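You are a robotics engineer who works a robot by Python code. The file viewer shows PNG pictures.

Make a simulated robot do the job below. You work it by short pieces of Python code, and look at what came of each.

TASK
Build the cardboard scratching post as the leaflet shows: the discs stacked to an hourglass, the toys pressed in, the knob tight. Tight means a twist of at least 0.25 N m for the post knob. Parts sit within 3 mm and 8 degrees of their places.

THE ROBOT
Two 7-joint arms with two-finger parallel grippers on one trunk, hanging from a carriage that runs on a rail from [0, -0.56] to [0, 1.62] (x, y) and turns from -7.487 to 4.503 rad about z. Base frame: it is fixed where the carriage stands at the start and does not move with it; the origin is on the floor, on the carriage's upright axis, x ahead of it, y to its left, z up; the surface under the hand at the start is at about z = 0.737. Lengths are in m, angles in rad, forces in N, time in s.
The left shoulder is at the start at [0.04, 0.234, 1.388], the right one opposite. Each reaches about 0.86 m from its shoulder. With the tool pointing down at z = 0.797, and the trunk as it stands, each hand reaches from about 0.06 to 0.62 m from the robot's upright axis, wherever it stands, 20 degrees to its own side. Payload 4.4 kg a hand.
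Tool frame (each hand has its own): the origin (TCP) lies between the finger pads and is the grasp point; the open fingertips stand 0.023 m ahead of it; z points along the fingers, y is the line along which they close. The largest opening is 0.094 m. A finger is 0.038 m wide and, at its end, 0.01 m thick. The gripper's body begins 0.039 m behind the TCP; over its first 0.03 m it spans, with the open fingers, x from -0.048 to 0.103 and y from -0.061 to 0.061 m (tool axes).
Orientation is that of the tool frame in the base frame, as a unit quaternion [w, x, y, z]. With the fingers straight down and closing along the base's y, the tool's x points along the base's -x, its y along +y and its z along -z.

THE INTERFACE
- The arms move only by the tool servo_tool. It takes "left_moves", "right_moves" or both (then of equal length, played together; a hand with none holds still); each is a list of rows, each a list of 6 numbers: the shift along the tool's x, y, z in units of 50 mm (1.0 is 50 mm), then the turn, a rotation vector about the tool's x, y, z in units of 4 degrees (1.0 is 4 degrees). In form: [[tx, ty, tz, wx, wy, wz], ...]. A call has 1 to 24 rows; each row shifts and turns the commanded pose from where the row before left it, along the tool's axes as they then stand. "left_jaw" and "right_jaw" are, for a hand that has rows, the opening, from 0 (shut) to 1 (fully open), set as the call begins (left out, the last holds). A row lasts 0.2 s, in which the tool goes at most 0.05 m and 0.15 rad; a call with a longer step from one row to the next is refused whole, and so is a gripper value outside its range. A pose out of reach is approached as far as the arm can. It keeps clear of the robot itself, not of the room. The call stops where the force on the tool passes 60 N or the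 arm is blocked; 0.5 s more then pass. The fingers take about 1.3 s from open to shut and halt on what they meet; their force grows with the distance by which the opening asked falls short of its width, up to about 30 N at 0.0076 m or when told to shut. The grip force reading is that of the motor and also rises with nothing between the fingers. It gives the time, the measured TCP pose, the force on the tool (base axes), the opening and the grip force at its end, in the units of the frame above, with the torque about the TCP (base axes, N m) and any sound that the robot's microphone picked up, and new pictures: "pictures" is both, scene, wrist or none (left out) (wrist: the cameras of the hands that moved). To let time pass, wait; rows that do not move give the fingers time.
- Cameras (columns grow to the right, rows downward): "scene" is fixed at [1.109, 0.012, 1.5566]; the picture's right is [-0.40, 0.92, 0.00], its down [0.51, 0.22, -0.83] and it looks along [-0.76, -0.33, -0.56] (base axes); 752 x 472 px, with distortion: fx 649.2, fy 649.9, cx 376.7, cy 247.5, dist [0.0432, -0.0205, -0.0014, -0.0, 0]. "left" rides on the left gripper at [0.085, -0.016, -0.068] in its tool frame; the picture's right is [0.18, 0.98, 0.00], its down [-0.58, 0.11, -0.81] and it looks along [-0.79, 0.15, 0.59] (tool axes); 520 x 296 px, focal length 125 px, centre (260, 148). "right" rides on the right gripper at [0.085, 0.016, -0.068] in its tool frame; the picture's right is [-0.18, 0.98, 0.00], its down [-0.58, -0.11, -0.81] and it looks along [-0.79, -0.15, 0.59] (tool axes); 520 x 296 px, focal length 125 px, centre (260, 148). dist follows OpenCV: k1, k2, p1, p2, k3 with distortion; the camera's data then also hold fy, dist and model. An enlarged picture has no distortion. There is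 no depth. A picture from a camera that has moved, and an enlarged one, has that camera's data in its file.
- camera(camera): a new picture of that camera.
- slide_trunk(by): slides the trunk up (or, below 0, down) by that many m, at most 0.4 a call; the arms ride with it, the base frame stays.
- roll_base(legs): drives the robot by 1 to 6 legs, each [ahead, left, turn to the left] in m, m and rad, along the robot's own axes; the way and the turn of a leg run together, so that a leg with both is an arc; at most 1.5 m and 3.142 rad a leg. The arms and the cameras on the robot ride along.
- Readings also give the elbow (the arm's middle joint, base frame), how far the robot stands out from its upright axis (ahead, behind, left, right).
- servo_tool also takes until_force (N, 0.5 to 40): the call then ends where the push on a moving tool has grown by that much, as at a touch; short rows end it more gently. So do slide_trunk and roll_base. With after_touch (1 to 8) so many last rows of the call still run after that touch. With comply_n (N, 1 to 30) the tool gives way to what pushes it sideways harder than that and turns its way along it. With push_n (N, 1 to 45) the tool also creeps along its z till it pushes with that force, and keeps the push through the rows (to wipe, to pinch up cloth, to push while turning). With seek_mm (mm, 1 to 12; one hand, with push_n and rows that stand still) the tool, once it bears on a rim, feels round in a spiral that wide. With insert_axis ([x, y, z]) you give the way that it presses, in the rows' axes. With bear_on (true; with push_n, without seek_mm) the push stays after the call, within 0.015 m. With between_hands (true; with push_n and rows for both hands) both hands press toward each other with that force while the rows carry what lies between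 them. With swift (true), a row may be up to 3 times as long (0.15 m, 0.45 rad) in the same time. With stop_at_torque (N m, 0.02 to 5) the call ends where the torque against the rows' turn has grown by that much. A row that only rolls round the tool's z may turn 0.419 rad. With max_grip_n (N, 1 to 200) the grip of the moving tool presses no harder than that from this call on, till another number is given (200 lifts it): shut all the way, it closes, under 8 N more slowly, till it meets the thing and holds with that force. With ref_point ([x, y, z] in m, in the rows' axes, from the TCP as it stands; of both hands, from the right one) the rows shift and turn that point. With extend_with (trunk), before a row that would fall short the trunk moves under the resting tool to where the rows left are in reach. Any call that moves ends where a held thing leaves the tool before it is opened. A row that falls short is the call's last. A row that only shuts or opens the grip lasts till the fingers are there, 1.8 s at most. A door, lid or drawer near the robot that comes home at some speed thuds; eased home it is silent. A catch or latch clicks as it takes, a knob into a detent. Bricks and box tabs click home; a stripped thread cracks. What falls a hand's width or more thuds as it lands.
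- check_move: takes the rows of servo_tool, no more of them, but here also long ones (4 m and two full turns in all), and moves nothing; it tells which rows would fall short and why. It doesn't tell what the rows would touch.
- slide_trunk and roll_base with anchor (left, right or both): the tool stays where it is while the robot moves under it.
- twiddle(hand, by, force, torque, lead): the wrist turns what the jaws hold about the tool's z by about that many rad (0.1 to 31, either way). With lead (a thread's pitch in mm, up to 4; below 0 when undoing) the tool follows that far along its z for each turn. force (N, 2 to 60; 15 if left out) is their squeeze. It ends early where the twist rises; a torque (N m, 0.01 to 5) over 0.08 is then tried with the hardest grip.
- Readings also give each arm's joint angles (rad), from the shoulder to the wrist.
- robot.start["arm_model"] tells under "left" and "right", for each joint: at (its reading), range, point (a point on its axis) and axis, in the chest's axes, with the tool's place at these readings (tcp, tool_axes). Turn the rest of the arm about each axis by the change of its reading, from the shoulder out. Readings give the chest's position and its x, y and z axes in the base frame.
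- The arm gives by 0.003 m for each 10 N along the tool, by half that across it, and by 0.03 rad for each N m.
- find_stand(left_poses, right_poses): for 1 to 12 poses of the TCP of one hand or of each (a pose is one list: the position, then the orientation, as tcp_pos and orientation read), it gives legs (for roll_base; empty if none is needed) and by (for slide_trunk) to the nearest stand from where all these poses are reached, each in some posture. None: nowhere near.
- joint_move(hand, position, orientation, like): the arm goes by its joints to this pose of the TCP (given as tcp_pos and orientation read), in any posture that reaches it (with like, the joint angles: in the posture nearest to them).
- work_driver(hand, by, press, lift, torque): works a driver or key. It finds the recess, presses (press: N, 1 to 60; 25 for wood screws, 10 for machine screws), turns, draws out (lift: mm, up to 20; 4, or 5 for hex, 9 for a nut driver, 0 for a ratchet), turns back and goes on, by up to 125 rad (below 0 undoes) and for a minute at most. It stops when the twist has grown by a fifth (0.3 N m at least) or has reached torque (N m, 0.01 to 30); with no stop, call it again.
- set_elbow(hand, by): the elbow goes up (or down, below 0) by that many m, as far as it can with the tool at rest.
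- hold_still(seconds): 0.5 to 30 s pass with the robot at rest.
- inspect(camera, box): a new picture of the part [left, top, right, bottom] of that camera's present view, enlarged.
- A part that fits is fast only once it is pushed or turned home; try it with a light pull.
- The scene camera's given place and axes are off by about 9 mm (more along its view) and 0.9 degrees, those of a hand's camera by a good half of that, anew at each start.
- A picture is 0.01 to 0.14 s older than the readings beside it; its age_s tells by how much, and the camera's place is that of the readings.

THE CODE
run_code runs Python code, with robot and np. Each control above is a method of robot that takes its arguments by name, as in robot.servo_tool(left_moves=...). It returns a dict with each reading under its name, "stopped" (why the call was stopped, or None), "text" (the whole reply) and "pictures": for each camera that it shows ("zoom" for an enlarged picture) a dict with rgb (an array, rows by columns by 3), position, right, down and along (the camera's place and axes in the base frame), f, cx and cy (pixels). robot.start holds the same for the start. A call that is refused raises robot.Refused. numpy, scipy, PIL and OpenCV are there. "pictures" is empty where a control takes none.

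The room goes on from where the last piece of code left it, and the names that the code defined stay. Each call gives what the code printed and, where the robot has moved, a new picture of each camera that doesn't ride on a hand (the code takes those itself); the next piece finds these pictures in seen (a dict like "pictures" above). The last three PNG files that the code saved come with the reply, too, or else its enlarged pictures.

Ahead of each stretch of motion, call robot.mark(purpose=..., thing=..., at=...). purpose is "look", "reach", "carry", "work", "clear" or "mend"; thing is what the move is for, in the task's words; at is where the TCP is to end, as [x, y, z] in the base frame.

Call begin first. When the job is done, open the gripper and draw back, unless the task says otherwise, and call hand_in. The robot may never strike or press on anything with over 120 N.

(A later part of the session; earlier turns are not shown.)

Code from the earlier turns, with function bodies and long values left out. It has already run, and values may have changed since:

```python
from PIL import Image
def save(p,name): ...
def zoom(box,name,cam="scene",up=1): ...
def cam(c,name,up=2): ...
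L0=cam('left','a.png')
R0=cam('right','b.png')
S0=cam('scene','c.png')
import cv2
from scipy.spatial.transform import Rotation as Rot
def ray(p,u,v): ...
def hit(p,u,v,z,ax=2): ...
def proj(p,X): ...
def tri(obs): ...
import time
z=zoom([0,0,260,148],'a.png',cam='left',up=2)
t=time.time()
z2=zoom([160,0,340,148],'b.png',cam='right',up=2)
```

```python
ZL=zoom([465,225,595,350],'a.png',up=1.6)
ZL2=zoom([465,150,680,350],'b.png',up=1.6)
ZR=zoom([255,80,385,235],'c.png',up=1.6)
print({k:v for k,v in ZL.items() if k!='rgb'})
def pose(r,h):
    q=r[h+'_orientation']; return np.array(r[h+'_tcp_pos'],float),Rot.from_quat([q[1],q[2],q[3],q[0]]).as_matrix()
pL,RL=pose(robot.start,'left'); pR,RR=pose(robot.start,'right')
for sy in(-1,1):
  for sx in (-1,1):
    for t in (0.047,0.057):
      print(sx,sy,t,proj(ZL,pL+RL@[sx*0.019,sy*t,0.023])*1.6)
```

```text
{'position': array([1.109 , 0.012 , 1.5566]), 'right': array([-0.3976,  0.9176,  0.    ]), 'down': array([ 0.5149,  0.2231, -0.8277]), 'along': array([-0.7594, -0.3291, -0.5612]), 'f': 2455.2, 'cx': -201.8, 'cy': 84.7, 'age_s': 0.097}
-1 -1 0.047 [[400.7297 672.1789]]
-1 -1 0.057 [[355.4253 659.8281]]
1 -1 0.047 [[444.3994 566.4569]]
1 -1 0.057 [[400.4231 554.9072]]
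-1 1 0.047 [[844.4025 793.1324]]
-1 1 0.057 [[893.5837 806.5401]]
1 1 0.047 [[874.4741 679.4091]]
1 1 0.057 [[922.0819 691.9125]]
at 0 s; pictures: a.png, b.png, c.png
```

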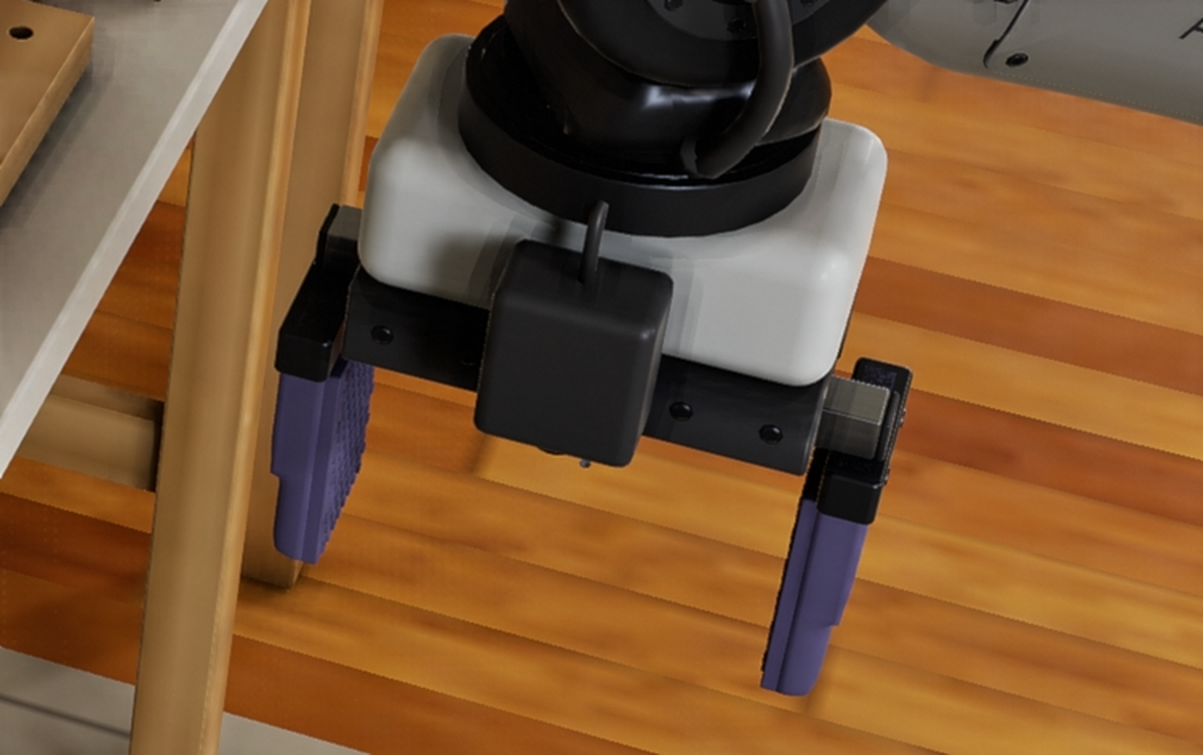

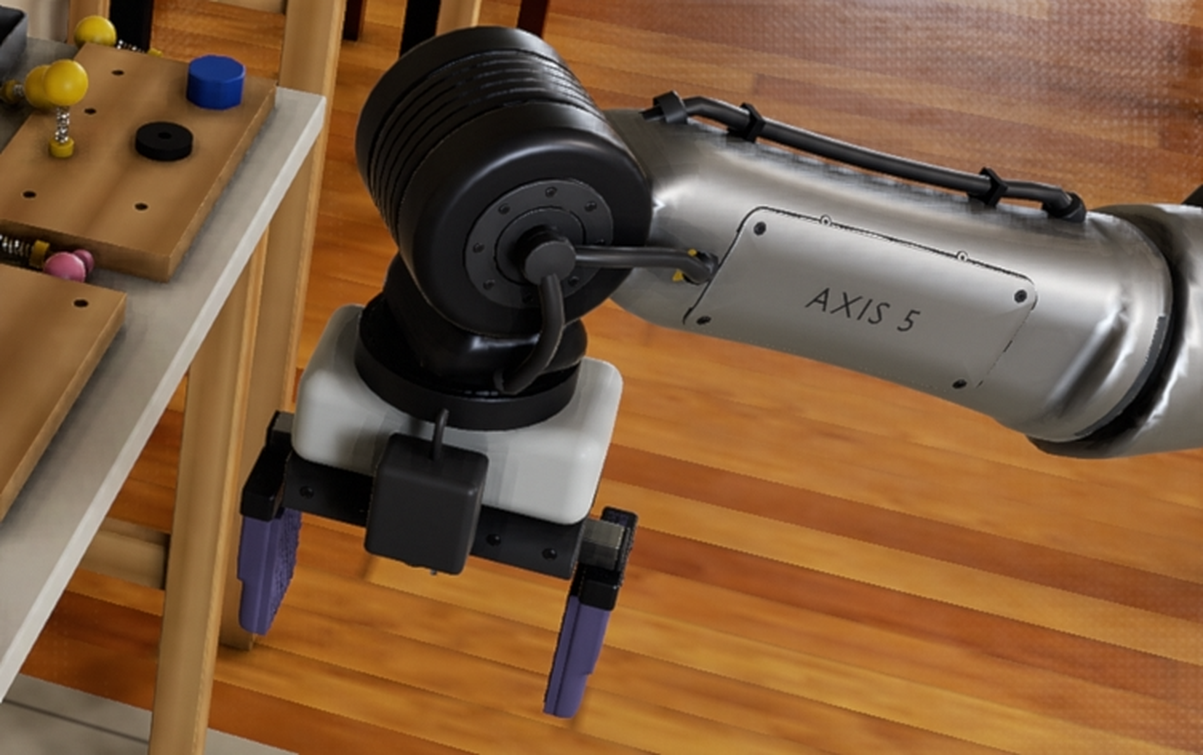

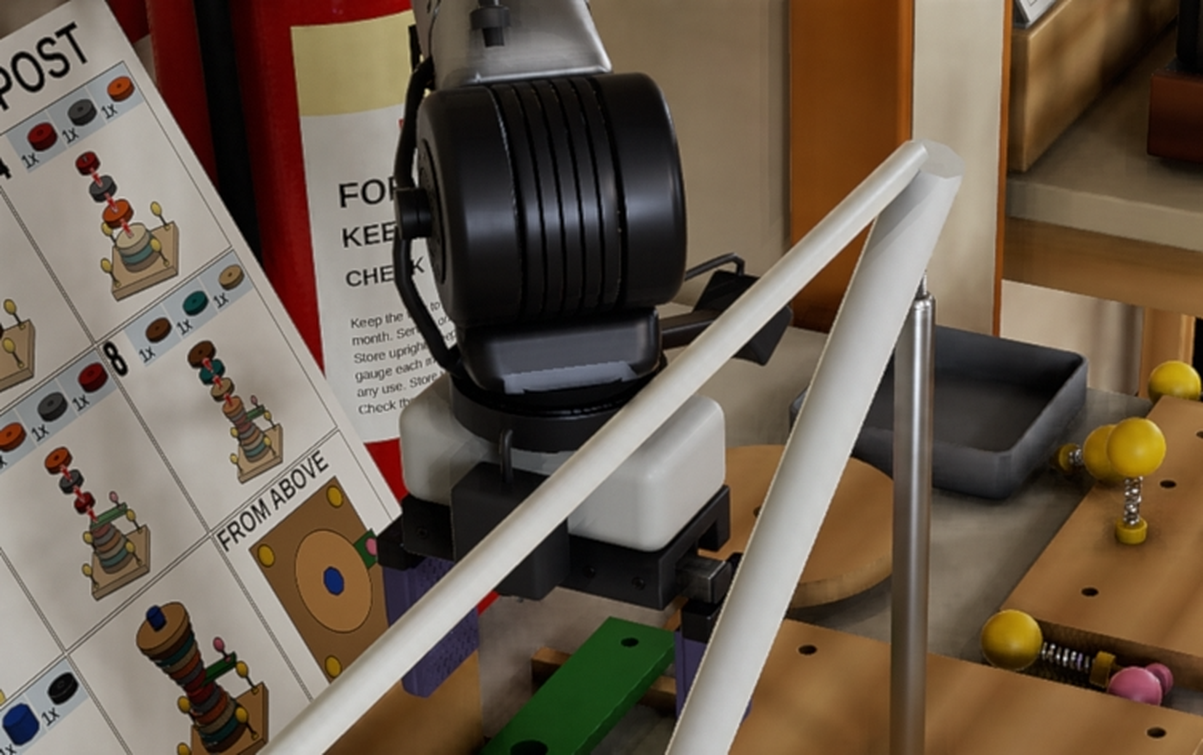

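```python
import pickle, os
from scipy.spatial.transform import Slerp
from scipy.interpolate import CubicSpline, PchipInterpolator
ST={'r':robot.start}
CMD={h:pose(robot.start,h) for h in('left','right')}
LOG=[]
def upd(r):
    ST['r']=r; return r
def cur(h): return pose(ST['r'],h)
def quat(R):
    q=Rot.from_matrix(R).as_quat(); return [float(q[3]),float(q[0]),float(q[1]),float(q[2])]
def frame(z,y=None,x=None):
    z=np.array(z,float); z/=np.linalg.norm(z)
    if y is not None:
        y=np.array(y,float); y=y-z*(y@z); y/=np.linalg.norm(y); x=np.cross(y,z)
    else:
        x=np.array(x,float); x=x-z*(x@z); x/=np.linalg.norm(x); y=np.cross(z,x)
    return np.stack([x,y,z],1)
def rv(v): return Rot.from_rotvec(np.array(v,float)).as_matrix()
def ang(Ra,Rb): return np.linalg.norm(Rot.from_matrix(Ra.T@Rb).as_rotvec())
def rows_from(p,R,poses):
    rows=[]
    for q,Q in poses:
        t=R.T@(q-p); w=Rot.from_matrix(R.T@Q).as_rotvec()
        rows.append([float(a) for a in list(t/0.05)+list(w/np.radians(4))]); p,R=q,Q
    return rows
def path(start,wps,v=0.04,w=0.13,n=None,blend=0.03,ease=True):
    """poses along a polyline with rounded corners; v,w are top steps a row"""
    P=[np.array(start[0],float)]+[np.array(a[0],float) for a in wps]; Rs=[start[1]]+[a[1] for a in wps]
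    seg=[max(np.linalg.norm(P[i+1]-P[i])/v,ang(Rs[i],Rs[i+1])/w,1e-3) for i in range(len(wps))]
    s=np.concatenate([[0],np.cumsum(seg)]); T=s[-1]
    sl=Slerp(s,Rot.from_matrix(np.array(Rs))); P=np.array(P)
    def at(u):
        u=np.clip(u,0,T); return np.array([np.interp(u,s,P[:,k]) for k in range(3)]),sl(u)
    b=blend/v
    def sm(u):
        bb=min(b,u,T-u)
        if bb<1e-6 or len(wps)==1: p,r=at(u); return p,r.as_matrix()
        us=u+np.linspace(-bb,bb,9); ps=[at(x) for x in us]
        return np.mean([a[0] for a in ps],0), Rot.concatenate([a[1] for a in ps]).mean().as_matrix()
    if n is None: n=int(np.ceil(T+(1.0 if ease and T>1.5 else 0)))
    n=max(n,1); wt=np.ones(n)
    if ease and n>=3: wt[0]=0.6; wt[-1]=0.4
    us=np.cumsum(wt)/wt.sum()*T
    return [sm(u) for u in us]
def brief(r,hs=('left','right')):
    print('t',r['clock'],'stopped:',r['stopped'])
    for h in hs:
        p,R=pose(r,h); print(' ',h,p,'z',R[:,2].round(3),'y',R[:,1].round(3),'F',r[h+'_wrist_force'],'M',r[h+'_moment'],'w',r[h+'_gripper_width'],'g',r[h+'_gripper_force'],'elb',r[h+'_elbow'],'q',r[h+'_joint angles'])
def go(left=None,right=None,ljaw=None,rjaw=None,check=False,quiet=False,base='meas',**kw):
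    """left/right: lists of poses (one a row)"""
    a={}; n=max(len(x) for x in (left,right) if x is not None)
    for h,ps,j in(('left',left,ljaw),('right',right,rjaw)):
        if ps is None: continue
        ps=list(ps)+[ps[-1]]*(n-len(ps))
        s=cur(h) if base=='meas' else CMD[h]
        a[h+'_moves']=rows_from(s[0],s[1],ps)
        if j is not None and not check: a[h+'_jaw']=float(j)
    if check:
        r=robot.check_move(**a); print(r['text']); return r
    r=upd(robot.servo_tool(**a,**kw)); LOG.append(r['text'])
    for h,ps in(('left',left),('right',right)):
        if ps is not None:
            CMD[h]=ps[-1]
            if not quiet:
                p,R=pose(r,h); print(h,'err mm',((p-ps[-1][0])*1000).round(1),'deg',np.degrees(Rot.from_matrix(R@ps[-1][1].T).as_rotvec()).round(2))
    if not quiet: brief(r,[h for h,ps in(('left',left),('right',right)) if ps is not None])
    return r
D0=frame([0,0,-1],y=[0,1,0])
pl=path(cur('left'),[([0.33,0.27,1.04],D0)]); pr=path(cur('right'),[([0.36,-0.28,1.11],D0)],n=len(pl))
print(len(pl)); r=go(pl,pr,check=True); print(r.keys())
```

```text
10
every row is in reach
dict_keys(['stopped', 'text', 'every row is in reach', 'pictures'])
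at 0 s; pictures: scene
```

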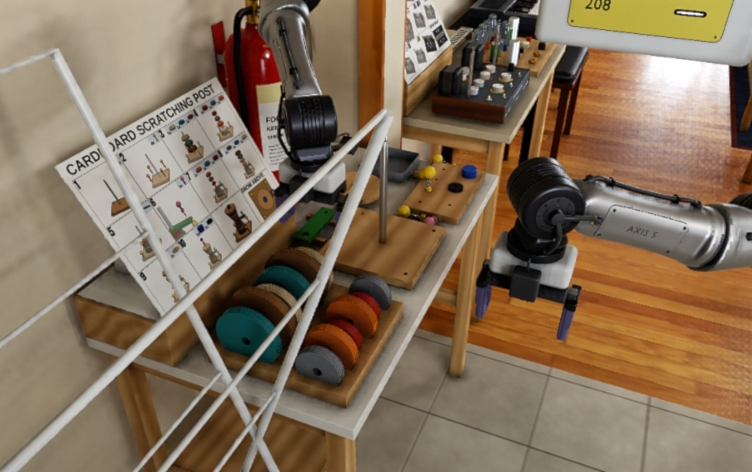

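```python
SN={}
def mosaic(c,box,s=4):
    W,H=(752,472) if c=='scene' else (520,296)
    tw,th=W/s,H/s
    x0,y0,x1,y1=box
    nx=max(1,int(np.ceil((x1-x0)/(tw*0.97)))); ny=max(1,int(np.ceil((y1-y0)/(th*0.97))))
    if c!='scene':
        nx=max(1,int(np.ceil((x1-x0)/tw-1e-6))); ny=max(1,int(np.ceil((y1-y0)/th-1e-6)))
    xs=np.linspace(x0,x1-tw,nx) if nx>1 else [(x0+x1-tw)/2]; ys=np.linspace(y0,y1-th,ny) if ny>1 else [(y0+y1-th)/2]
    tiles=[]
    for y in ys:
        for x in xs:
            x=min(max(x,0),W-tw); y=min(max(y,0),H-th)
            tiles.append(robot.inspect(camera=c,box=[float(x),float(y),float(x+tw),float(y+th)])['pictures']['zoom'])
    f=tiles[0]['f']
    L=min(-t['cx']*f/t['f'] for t in tiles); T=min(-t['cy']*f/t['f'] for t in tiles)
    Rr=max((W-t['cx'])*f/t['f'] for t in tiles); B=max((H-t['cy'])*f/t['f'] for t in tiles)
    w,h=int(round(Rr-L)),int(round(B-T)); acc=np.zeros((h,w,3),np.float32); wt=np.zeros((h,w),np.float32)
    for t in tiles:
        k=f/t['f']; M=np.array([[k,0,-t['cx']*k-L+0.5*k-0.5],[0,k,-t['cy']*k-T+0.5*k-0.5]])
        m=cv2.warpAffine(np.ones((H,W),np.float32),M,(w,h)); 
        acc+=cv2.warpAffine(np.asarray(t['rgb']).astype(np.float32),M,(w,h),flags=cv2.INTER_CUBIC,borderMode=cv2.BORDER_REPLICATE)*m[...,None]; wt+=m
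    img=np.clip(acc/np.maximum(wt,1e-6)[...,None],0,255).astype(np.uint8)
    t=tiles[0]
    return dict(rgb=img,f=f,cx=-L,cy=-T,position=np.array(t['position']),right=np.array(t['right']),down=np.array(t['down']),along=np.array(t['along']),cam=c,
                poses={h:cur(h) for h in('left','right')},width={h:ST['r'][h+'_gripper_width'] for h in('left','right')})
def snap(name,c,box=None,s=4):
    if box is None: box=[0,0,520,222] if c!='scene' else [0,0,752,472]
    m=mosaic(c,box,s); SN[name]=m; pickle.dump(m,open('sn_'+name+'.pkl','wb')); return m
from PIL import ImageDraw
def show(m,name,box=None,k=None,pts=None,grid=None,gamma=1.0,lines=None):
    if isinstance(m,str): m=SN[m]
    img=m['rgb']
    if gamma!=1: img=(255*(img/255.)**gamma).astype(np.uint8)
    im=Image.fromarray(img)
    if box is None: box=[0,0,im.width,im.height]
    box=[int(b) for b in box]
    im=im.crop(box)
    if k is None: k=min(1400/im.width,1000/im.height)
    im=im.resize((int(round(im.width*k)),int(round(im.height*k))),Image.BICUBIC if k>1 else Image.LANCZOS); d=ImageDraw.Draw(im)
    if grid:
        for x in range((box[0]//grid+1)*grid,box[2],grid): d.line([((x-box[0])*k,0),((x-box[0])*k,8)],fill=(0,255,0)); d.text(((x-box[0])*k+2,8),str(x),fill=(0,255,0))
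        for y in range((box[1]//grid+1)*grid,box[3],grid): d.line([(0,(y-box[1])*k),(8,(y-box[1])*k)],fill=(0,255,0)); d.text((10,(y-box[1])*k-5),str(y),fill=(0,255,0))
    if pts is not None:
        for u,v in pts:
            x,y=(u-box[0])*k,(v-box[1])*k; d.line([(x-4,y),(x+4,y)],fill=(0,255,255)); d.line([(x,y-4),(x,y+4)],fill=(0,255,255))
    if lines is not None:
        for ln in lines: d.line([((u-box[0])*k,(v-box[1])*k) for u,v in ln],fill=(0,255,255))
    im.save(name); print(name,'box',box,'k',round(k,4))
t=time.time()
snap('S0L','scene',[470,230,590,345],6); snap('S0R','scene',[265,150,385,228],6)
snap('L0','left'); snap('R0','right'); print(time.time()-t)
show('L0','a.png'); show('R0','b.png'); show('S0L','c.png',grid=50)
```

```text
28.486087799072266
a.png box [0, 0, 2080, 888] k 0.6731
b.png box [0, 0, 2080, 888] k 0.6731
c.png box [0, 0, 752, 689] k 1.4514
at 0 s; pictures: a.png, b.png, c.png
```

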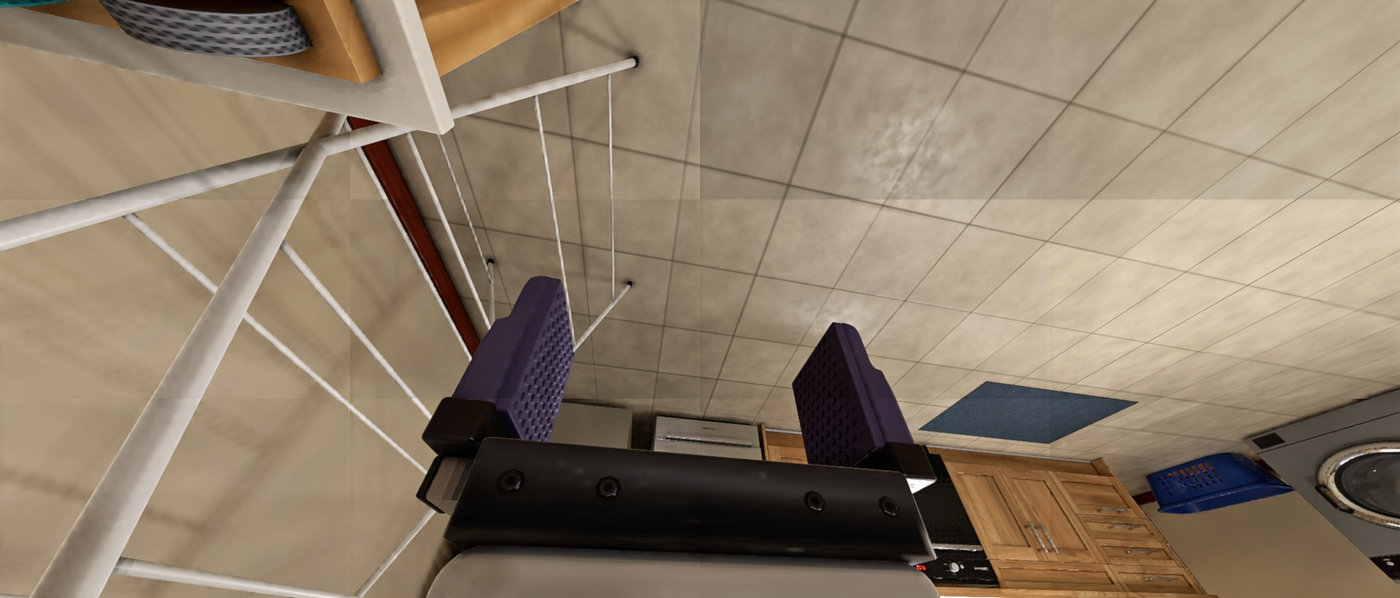

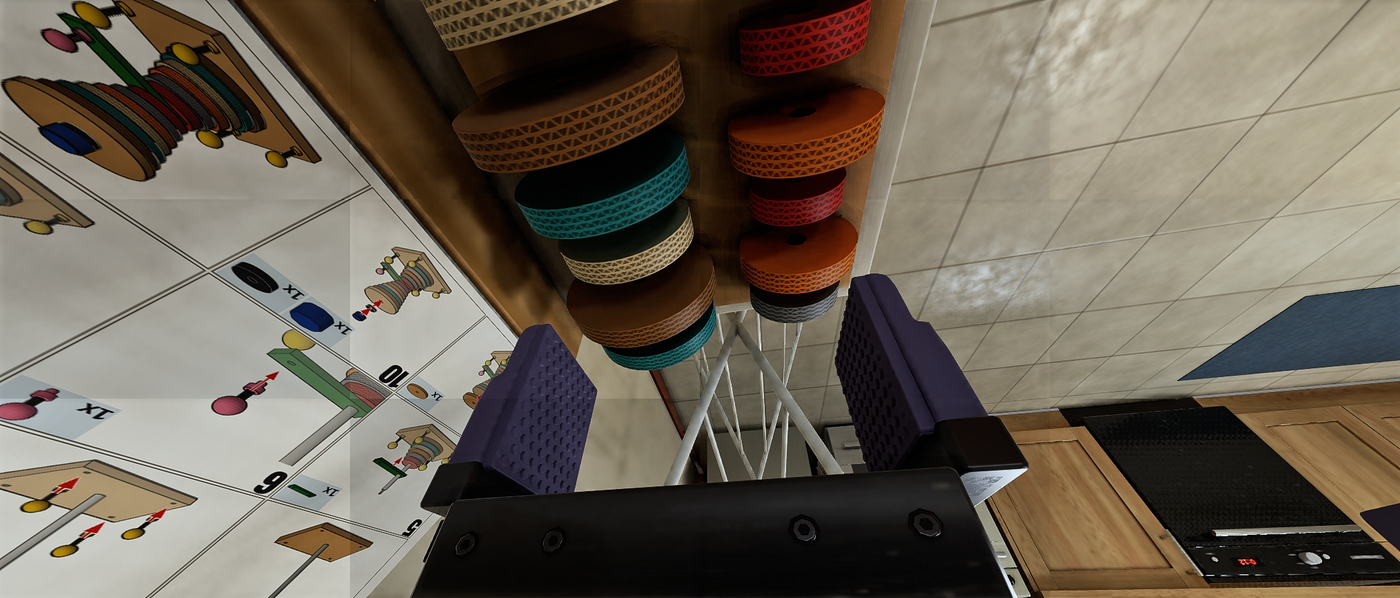

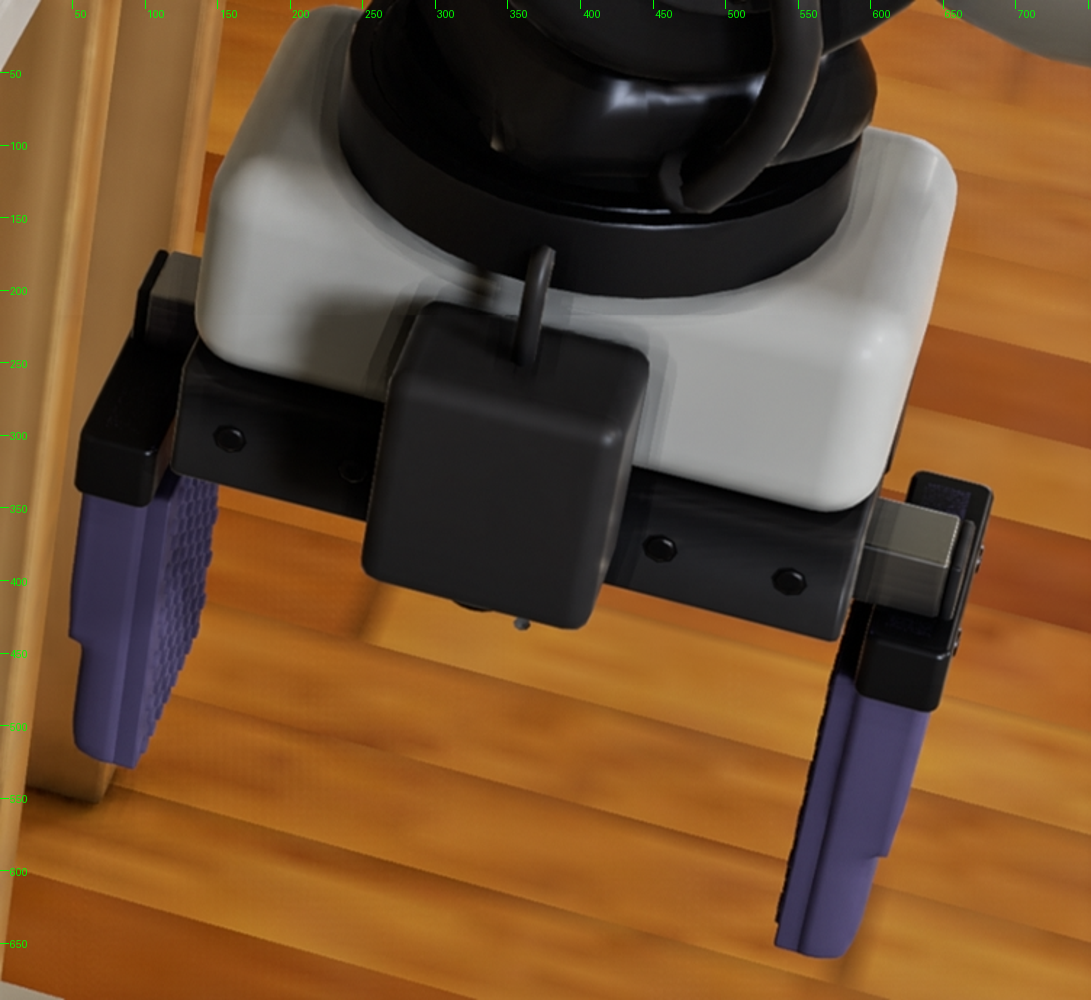

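```python
robot.mark(purpose="reach",thing="yellow toy",at=[-0.28,-0.36,1.11])
r=go(pl,pr); print(r['text'])
```

```text
left err mm [-0.2  0.7  1.1] deg [0.   0.   0.11]
right err mm [-2.   0.2  0.1] deg [-0.11 -0.11  0.11]
t 2.5 stopped: None
  left [0.3298 0.2707 1.0411] z [ 0.  0. -1.] y [-0.002  1.     0.   ] F [-0.5, 0.8, 0.1] M [0.0, 0.03, -0.02] w 0.0942 g 0.0 elb [0.1541, 0.546, 1.2104] q [0.49, 1.049, -0.962, 2.297, 0.969, -1.593, 1.079]
  right [ 0.358  -0.2798  1.1101] z [ 0.002 -0.002 -1.   ] y [-0.002  1.    -0.002] F [-0.5, -0.2, 0.1] M [0.01, -0.02, 0.01] w 0.094 g 0.0 elb [0.1699, -0.5386, 1.207] q [0.517, 1.0, -0.721, 2.316, 1.121, -1.81, 1.026]
clock: 2.5
left_tcp_pos: [0.3298, 0.2707, 1.0411]
left_orientation: [0.0, -0.001, 1.0, 0.0]
left_wrist_force: [-0.5, 0.8, 0.1]
left_moment: [0.0, 0.03, -0.02]
left_gripper_width: 0.0942
left_gripper_force: 0.0
left_joint angles: [0.49, 1.049, -0.962, 2.297, 0.969, -1.593, 1.079]
left_elbow: [0.1541, 0.546, 1.2104]
right_tcp_pos: [0.358, -0.2798, 1.1101]
right_orientation: [0.001, -0.001, 1.0, -0.001]
right_wrist_force: [-0.5, -0.2, 0.1]
right_moment: [0.01, -0.02, 0.01]
right_gripper_width: 0.094
right_gripper_force: 0.0
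right_joint angles: [0.517, 1.0, -0.721, 2.316, 1.121, -1.81, 1.026]
right_elbow: [0.1699, -0.5386, 1.207]
left joints allow a turn about the tool's z of: [4.189, -2.269]
right joints allow a turn about the tool's z of: [2.094, -4.014]
trunk travel left (down, up): [-0.525, 0.245]
robot x, y, heading: [0.0036, -0.0017, -0.001]
stands out: [0.411, 0.094, 0.622, 0.618]
chest position: [0.0005, -0.0003, 1.3873]
chest axes: [[1.0, -0.0001, 0.0001], [0.0001, 1.0, -0.0001], [-0.0001, 0.0001, 1.0]]
at 2 s; pictures: scene
```

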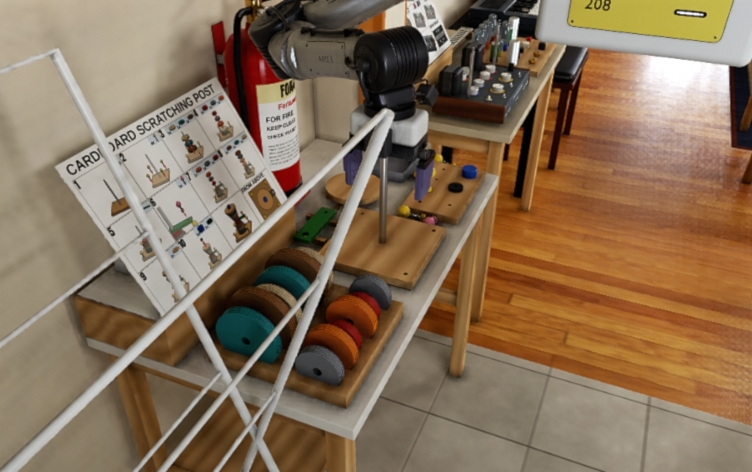

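```python
snap('S1R','scene',[335,100,445,205],6)
snap('L1','left',[0,0,520,296]); snap('R1','right',[0,0,520,296])
show('L1','a.png'); show('R1','b.png'); show('S1R','c.png',grid=50)
```

```text
a.png box [0, 0, 2080, 1184] k 0.6731
b.png box [0, 0, 2080, 1184] k 0.6731
c.png box [0, 0, 753, 629] k 1.5898
at 2 s; pictures: a.png, b.png, c.png
```

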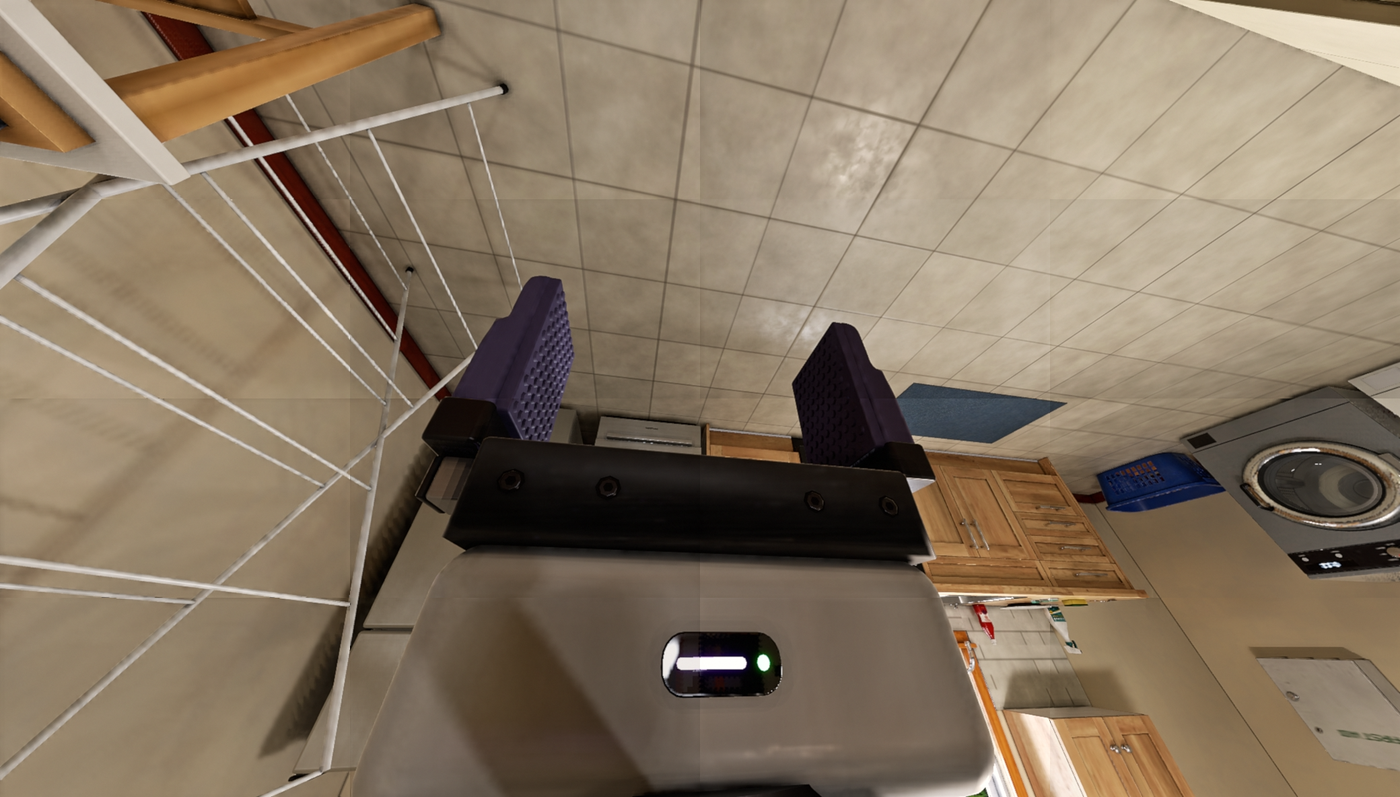

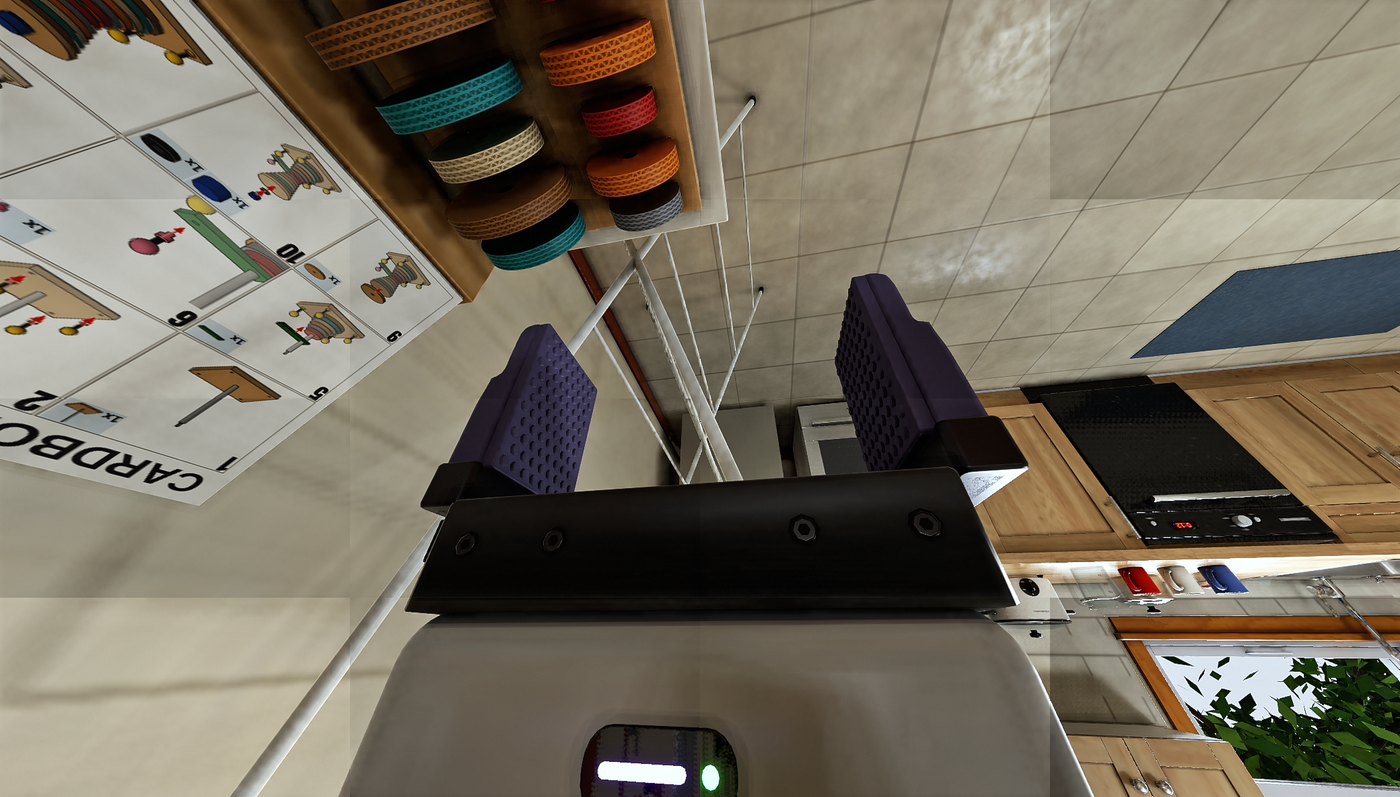

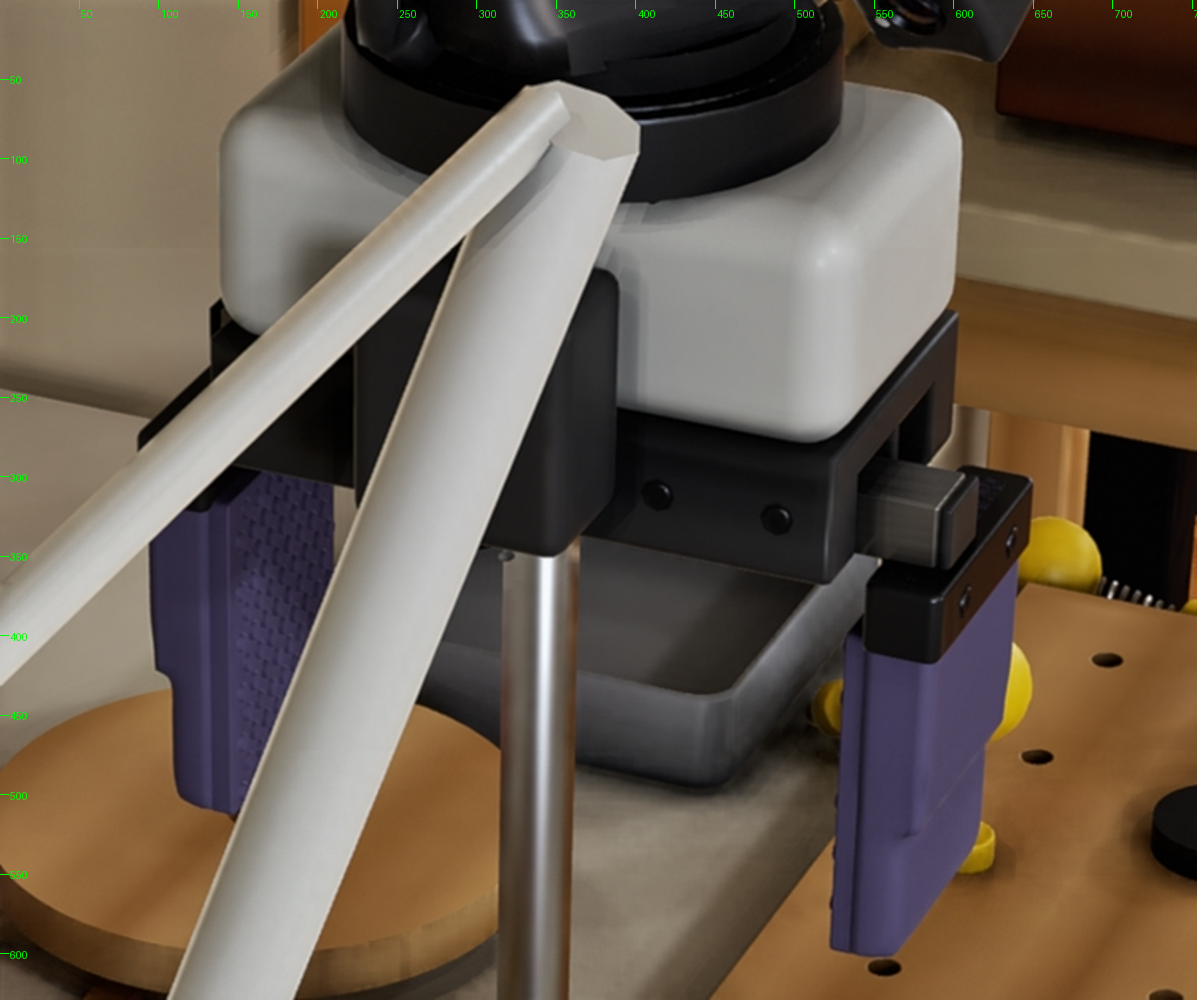

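```python
snap('S1T','scene',[290,340,410,450],6)
OBS={}   # (snap,point)->(u,v)
def add(sn,k,d,box=(0,0)):
    for n,(u,v) in d.items(): OBS[(sn,n)]=np.array([u/k+box[0],v/k+box[1]],float)
def montage(keys,name,r=20,k=4,gamma=0.6,cols=8,pred=None):
    n=len(keys); rows=(n+cols-1)//cols; s=2*r*k
    out=Image.new('RGB',(cols*s,rows*s)); d=ImageDraw.Draw(out)
    for i,key in enumerate(keys):
        u,v=OBS[key]; img=SN[key[0]]['rgb']
        M=np.array([[k,0,s/2-u*k+0.5*k-0.5],[0,k,s/2-v*k+0.5*k-0.5]])
        c=cv2.warpAffine(img,M,(s,s),flags=cv2.INTER_CUBIC); c=(255*(c/255.)**gamma).astype(np.uint8)
        x,y=(i%cols)*s,(i//cols)*s; out.paste(Image.fromarray(c),(x,y))
        cx,cy=x+s/2,y+s/2
        for a,b in((3,9),(-9,-3)):
            d.line([(cx+a,cy),(cx+b,cy)],fill=(0,255,0)); d.line([(cx,cy+a),(cx,cy+b)],fill=(0,255,0))
        d.rectangle([x,y,x+s,y+s],outline=(255,255,255)); d.text((x+3,y+2),f'{i} {key[0]} {key[1]}',fill=(255,255,0))
    out.save(name)
add('L0',0.6731,{'t:s+-b':(511,480),'t:s+-a':(608,486),'t:s++a':(814,501),'t:s++b':(889,506),'t:r+-':(486,437),'t:r++':(904,471),'t:f+-':(561,280),'t:f--':(574,355),'t:f++':(833,323),'t:f-+':(792,384)})
add('R0',0.6731,{'t:s+-b':(465,543),'t:s+-a':(553,540),'t:s++a':(803,529),'t:s++b':(926,523),'t:r+-':(455,500),'t:r++':(955,467),'t:f+-':(549,325),'t:f--':(597,387),'t:f++':(853,277),'t:f-+':(836,362)})
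add('S0L',1.4514,{'L:s--b':(230,438),'L:s--a':(352,470),'L:s-+a':(659,548),'L:s-+b':(789,581),'L:r--':(172,471),'L:r-+':(838,641),'L:f--':(135,767),'L:f-+':(775,945)})
add('S1R',1.5898,{'R:s-+a':(656,495),'R:s-+b':(776,519),'R:r-+':(828,583),'R:f-+':(831,950)})
keys=list(OBS); montage(keys,'a.png')
show('S0R','b.png',grid=50,gamma=0.7); show('S1T','c.png',grid=50)
```

```text
b.png box [0, 0, 752, 476] k 1.8617
c.png box [0, 0, 752, 659] k 1.5175
at 2 s; pictures: a.png, b.png, c.png
```

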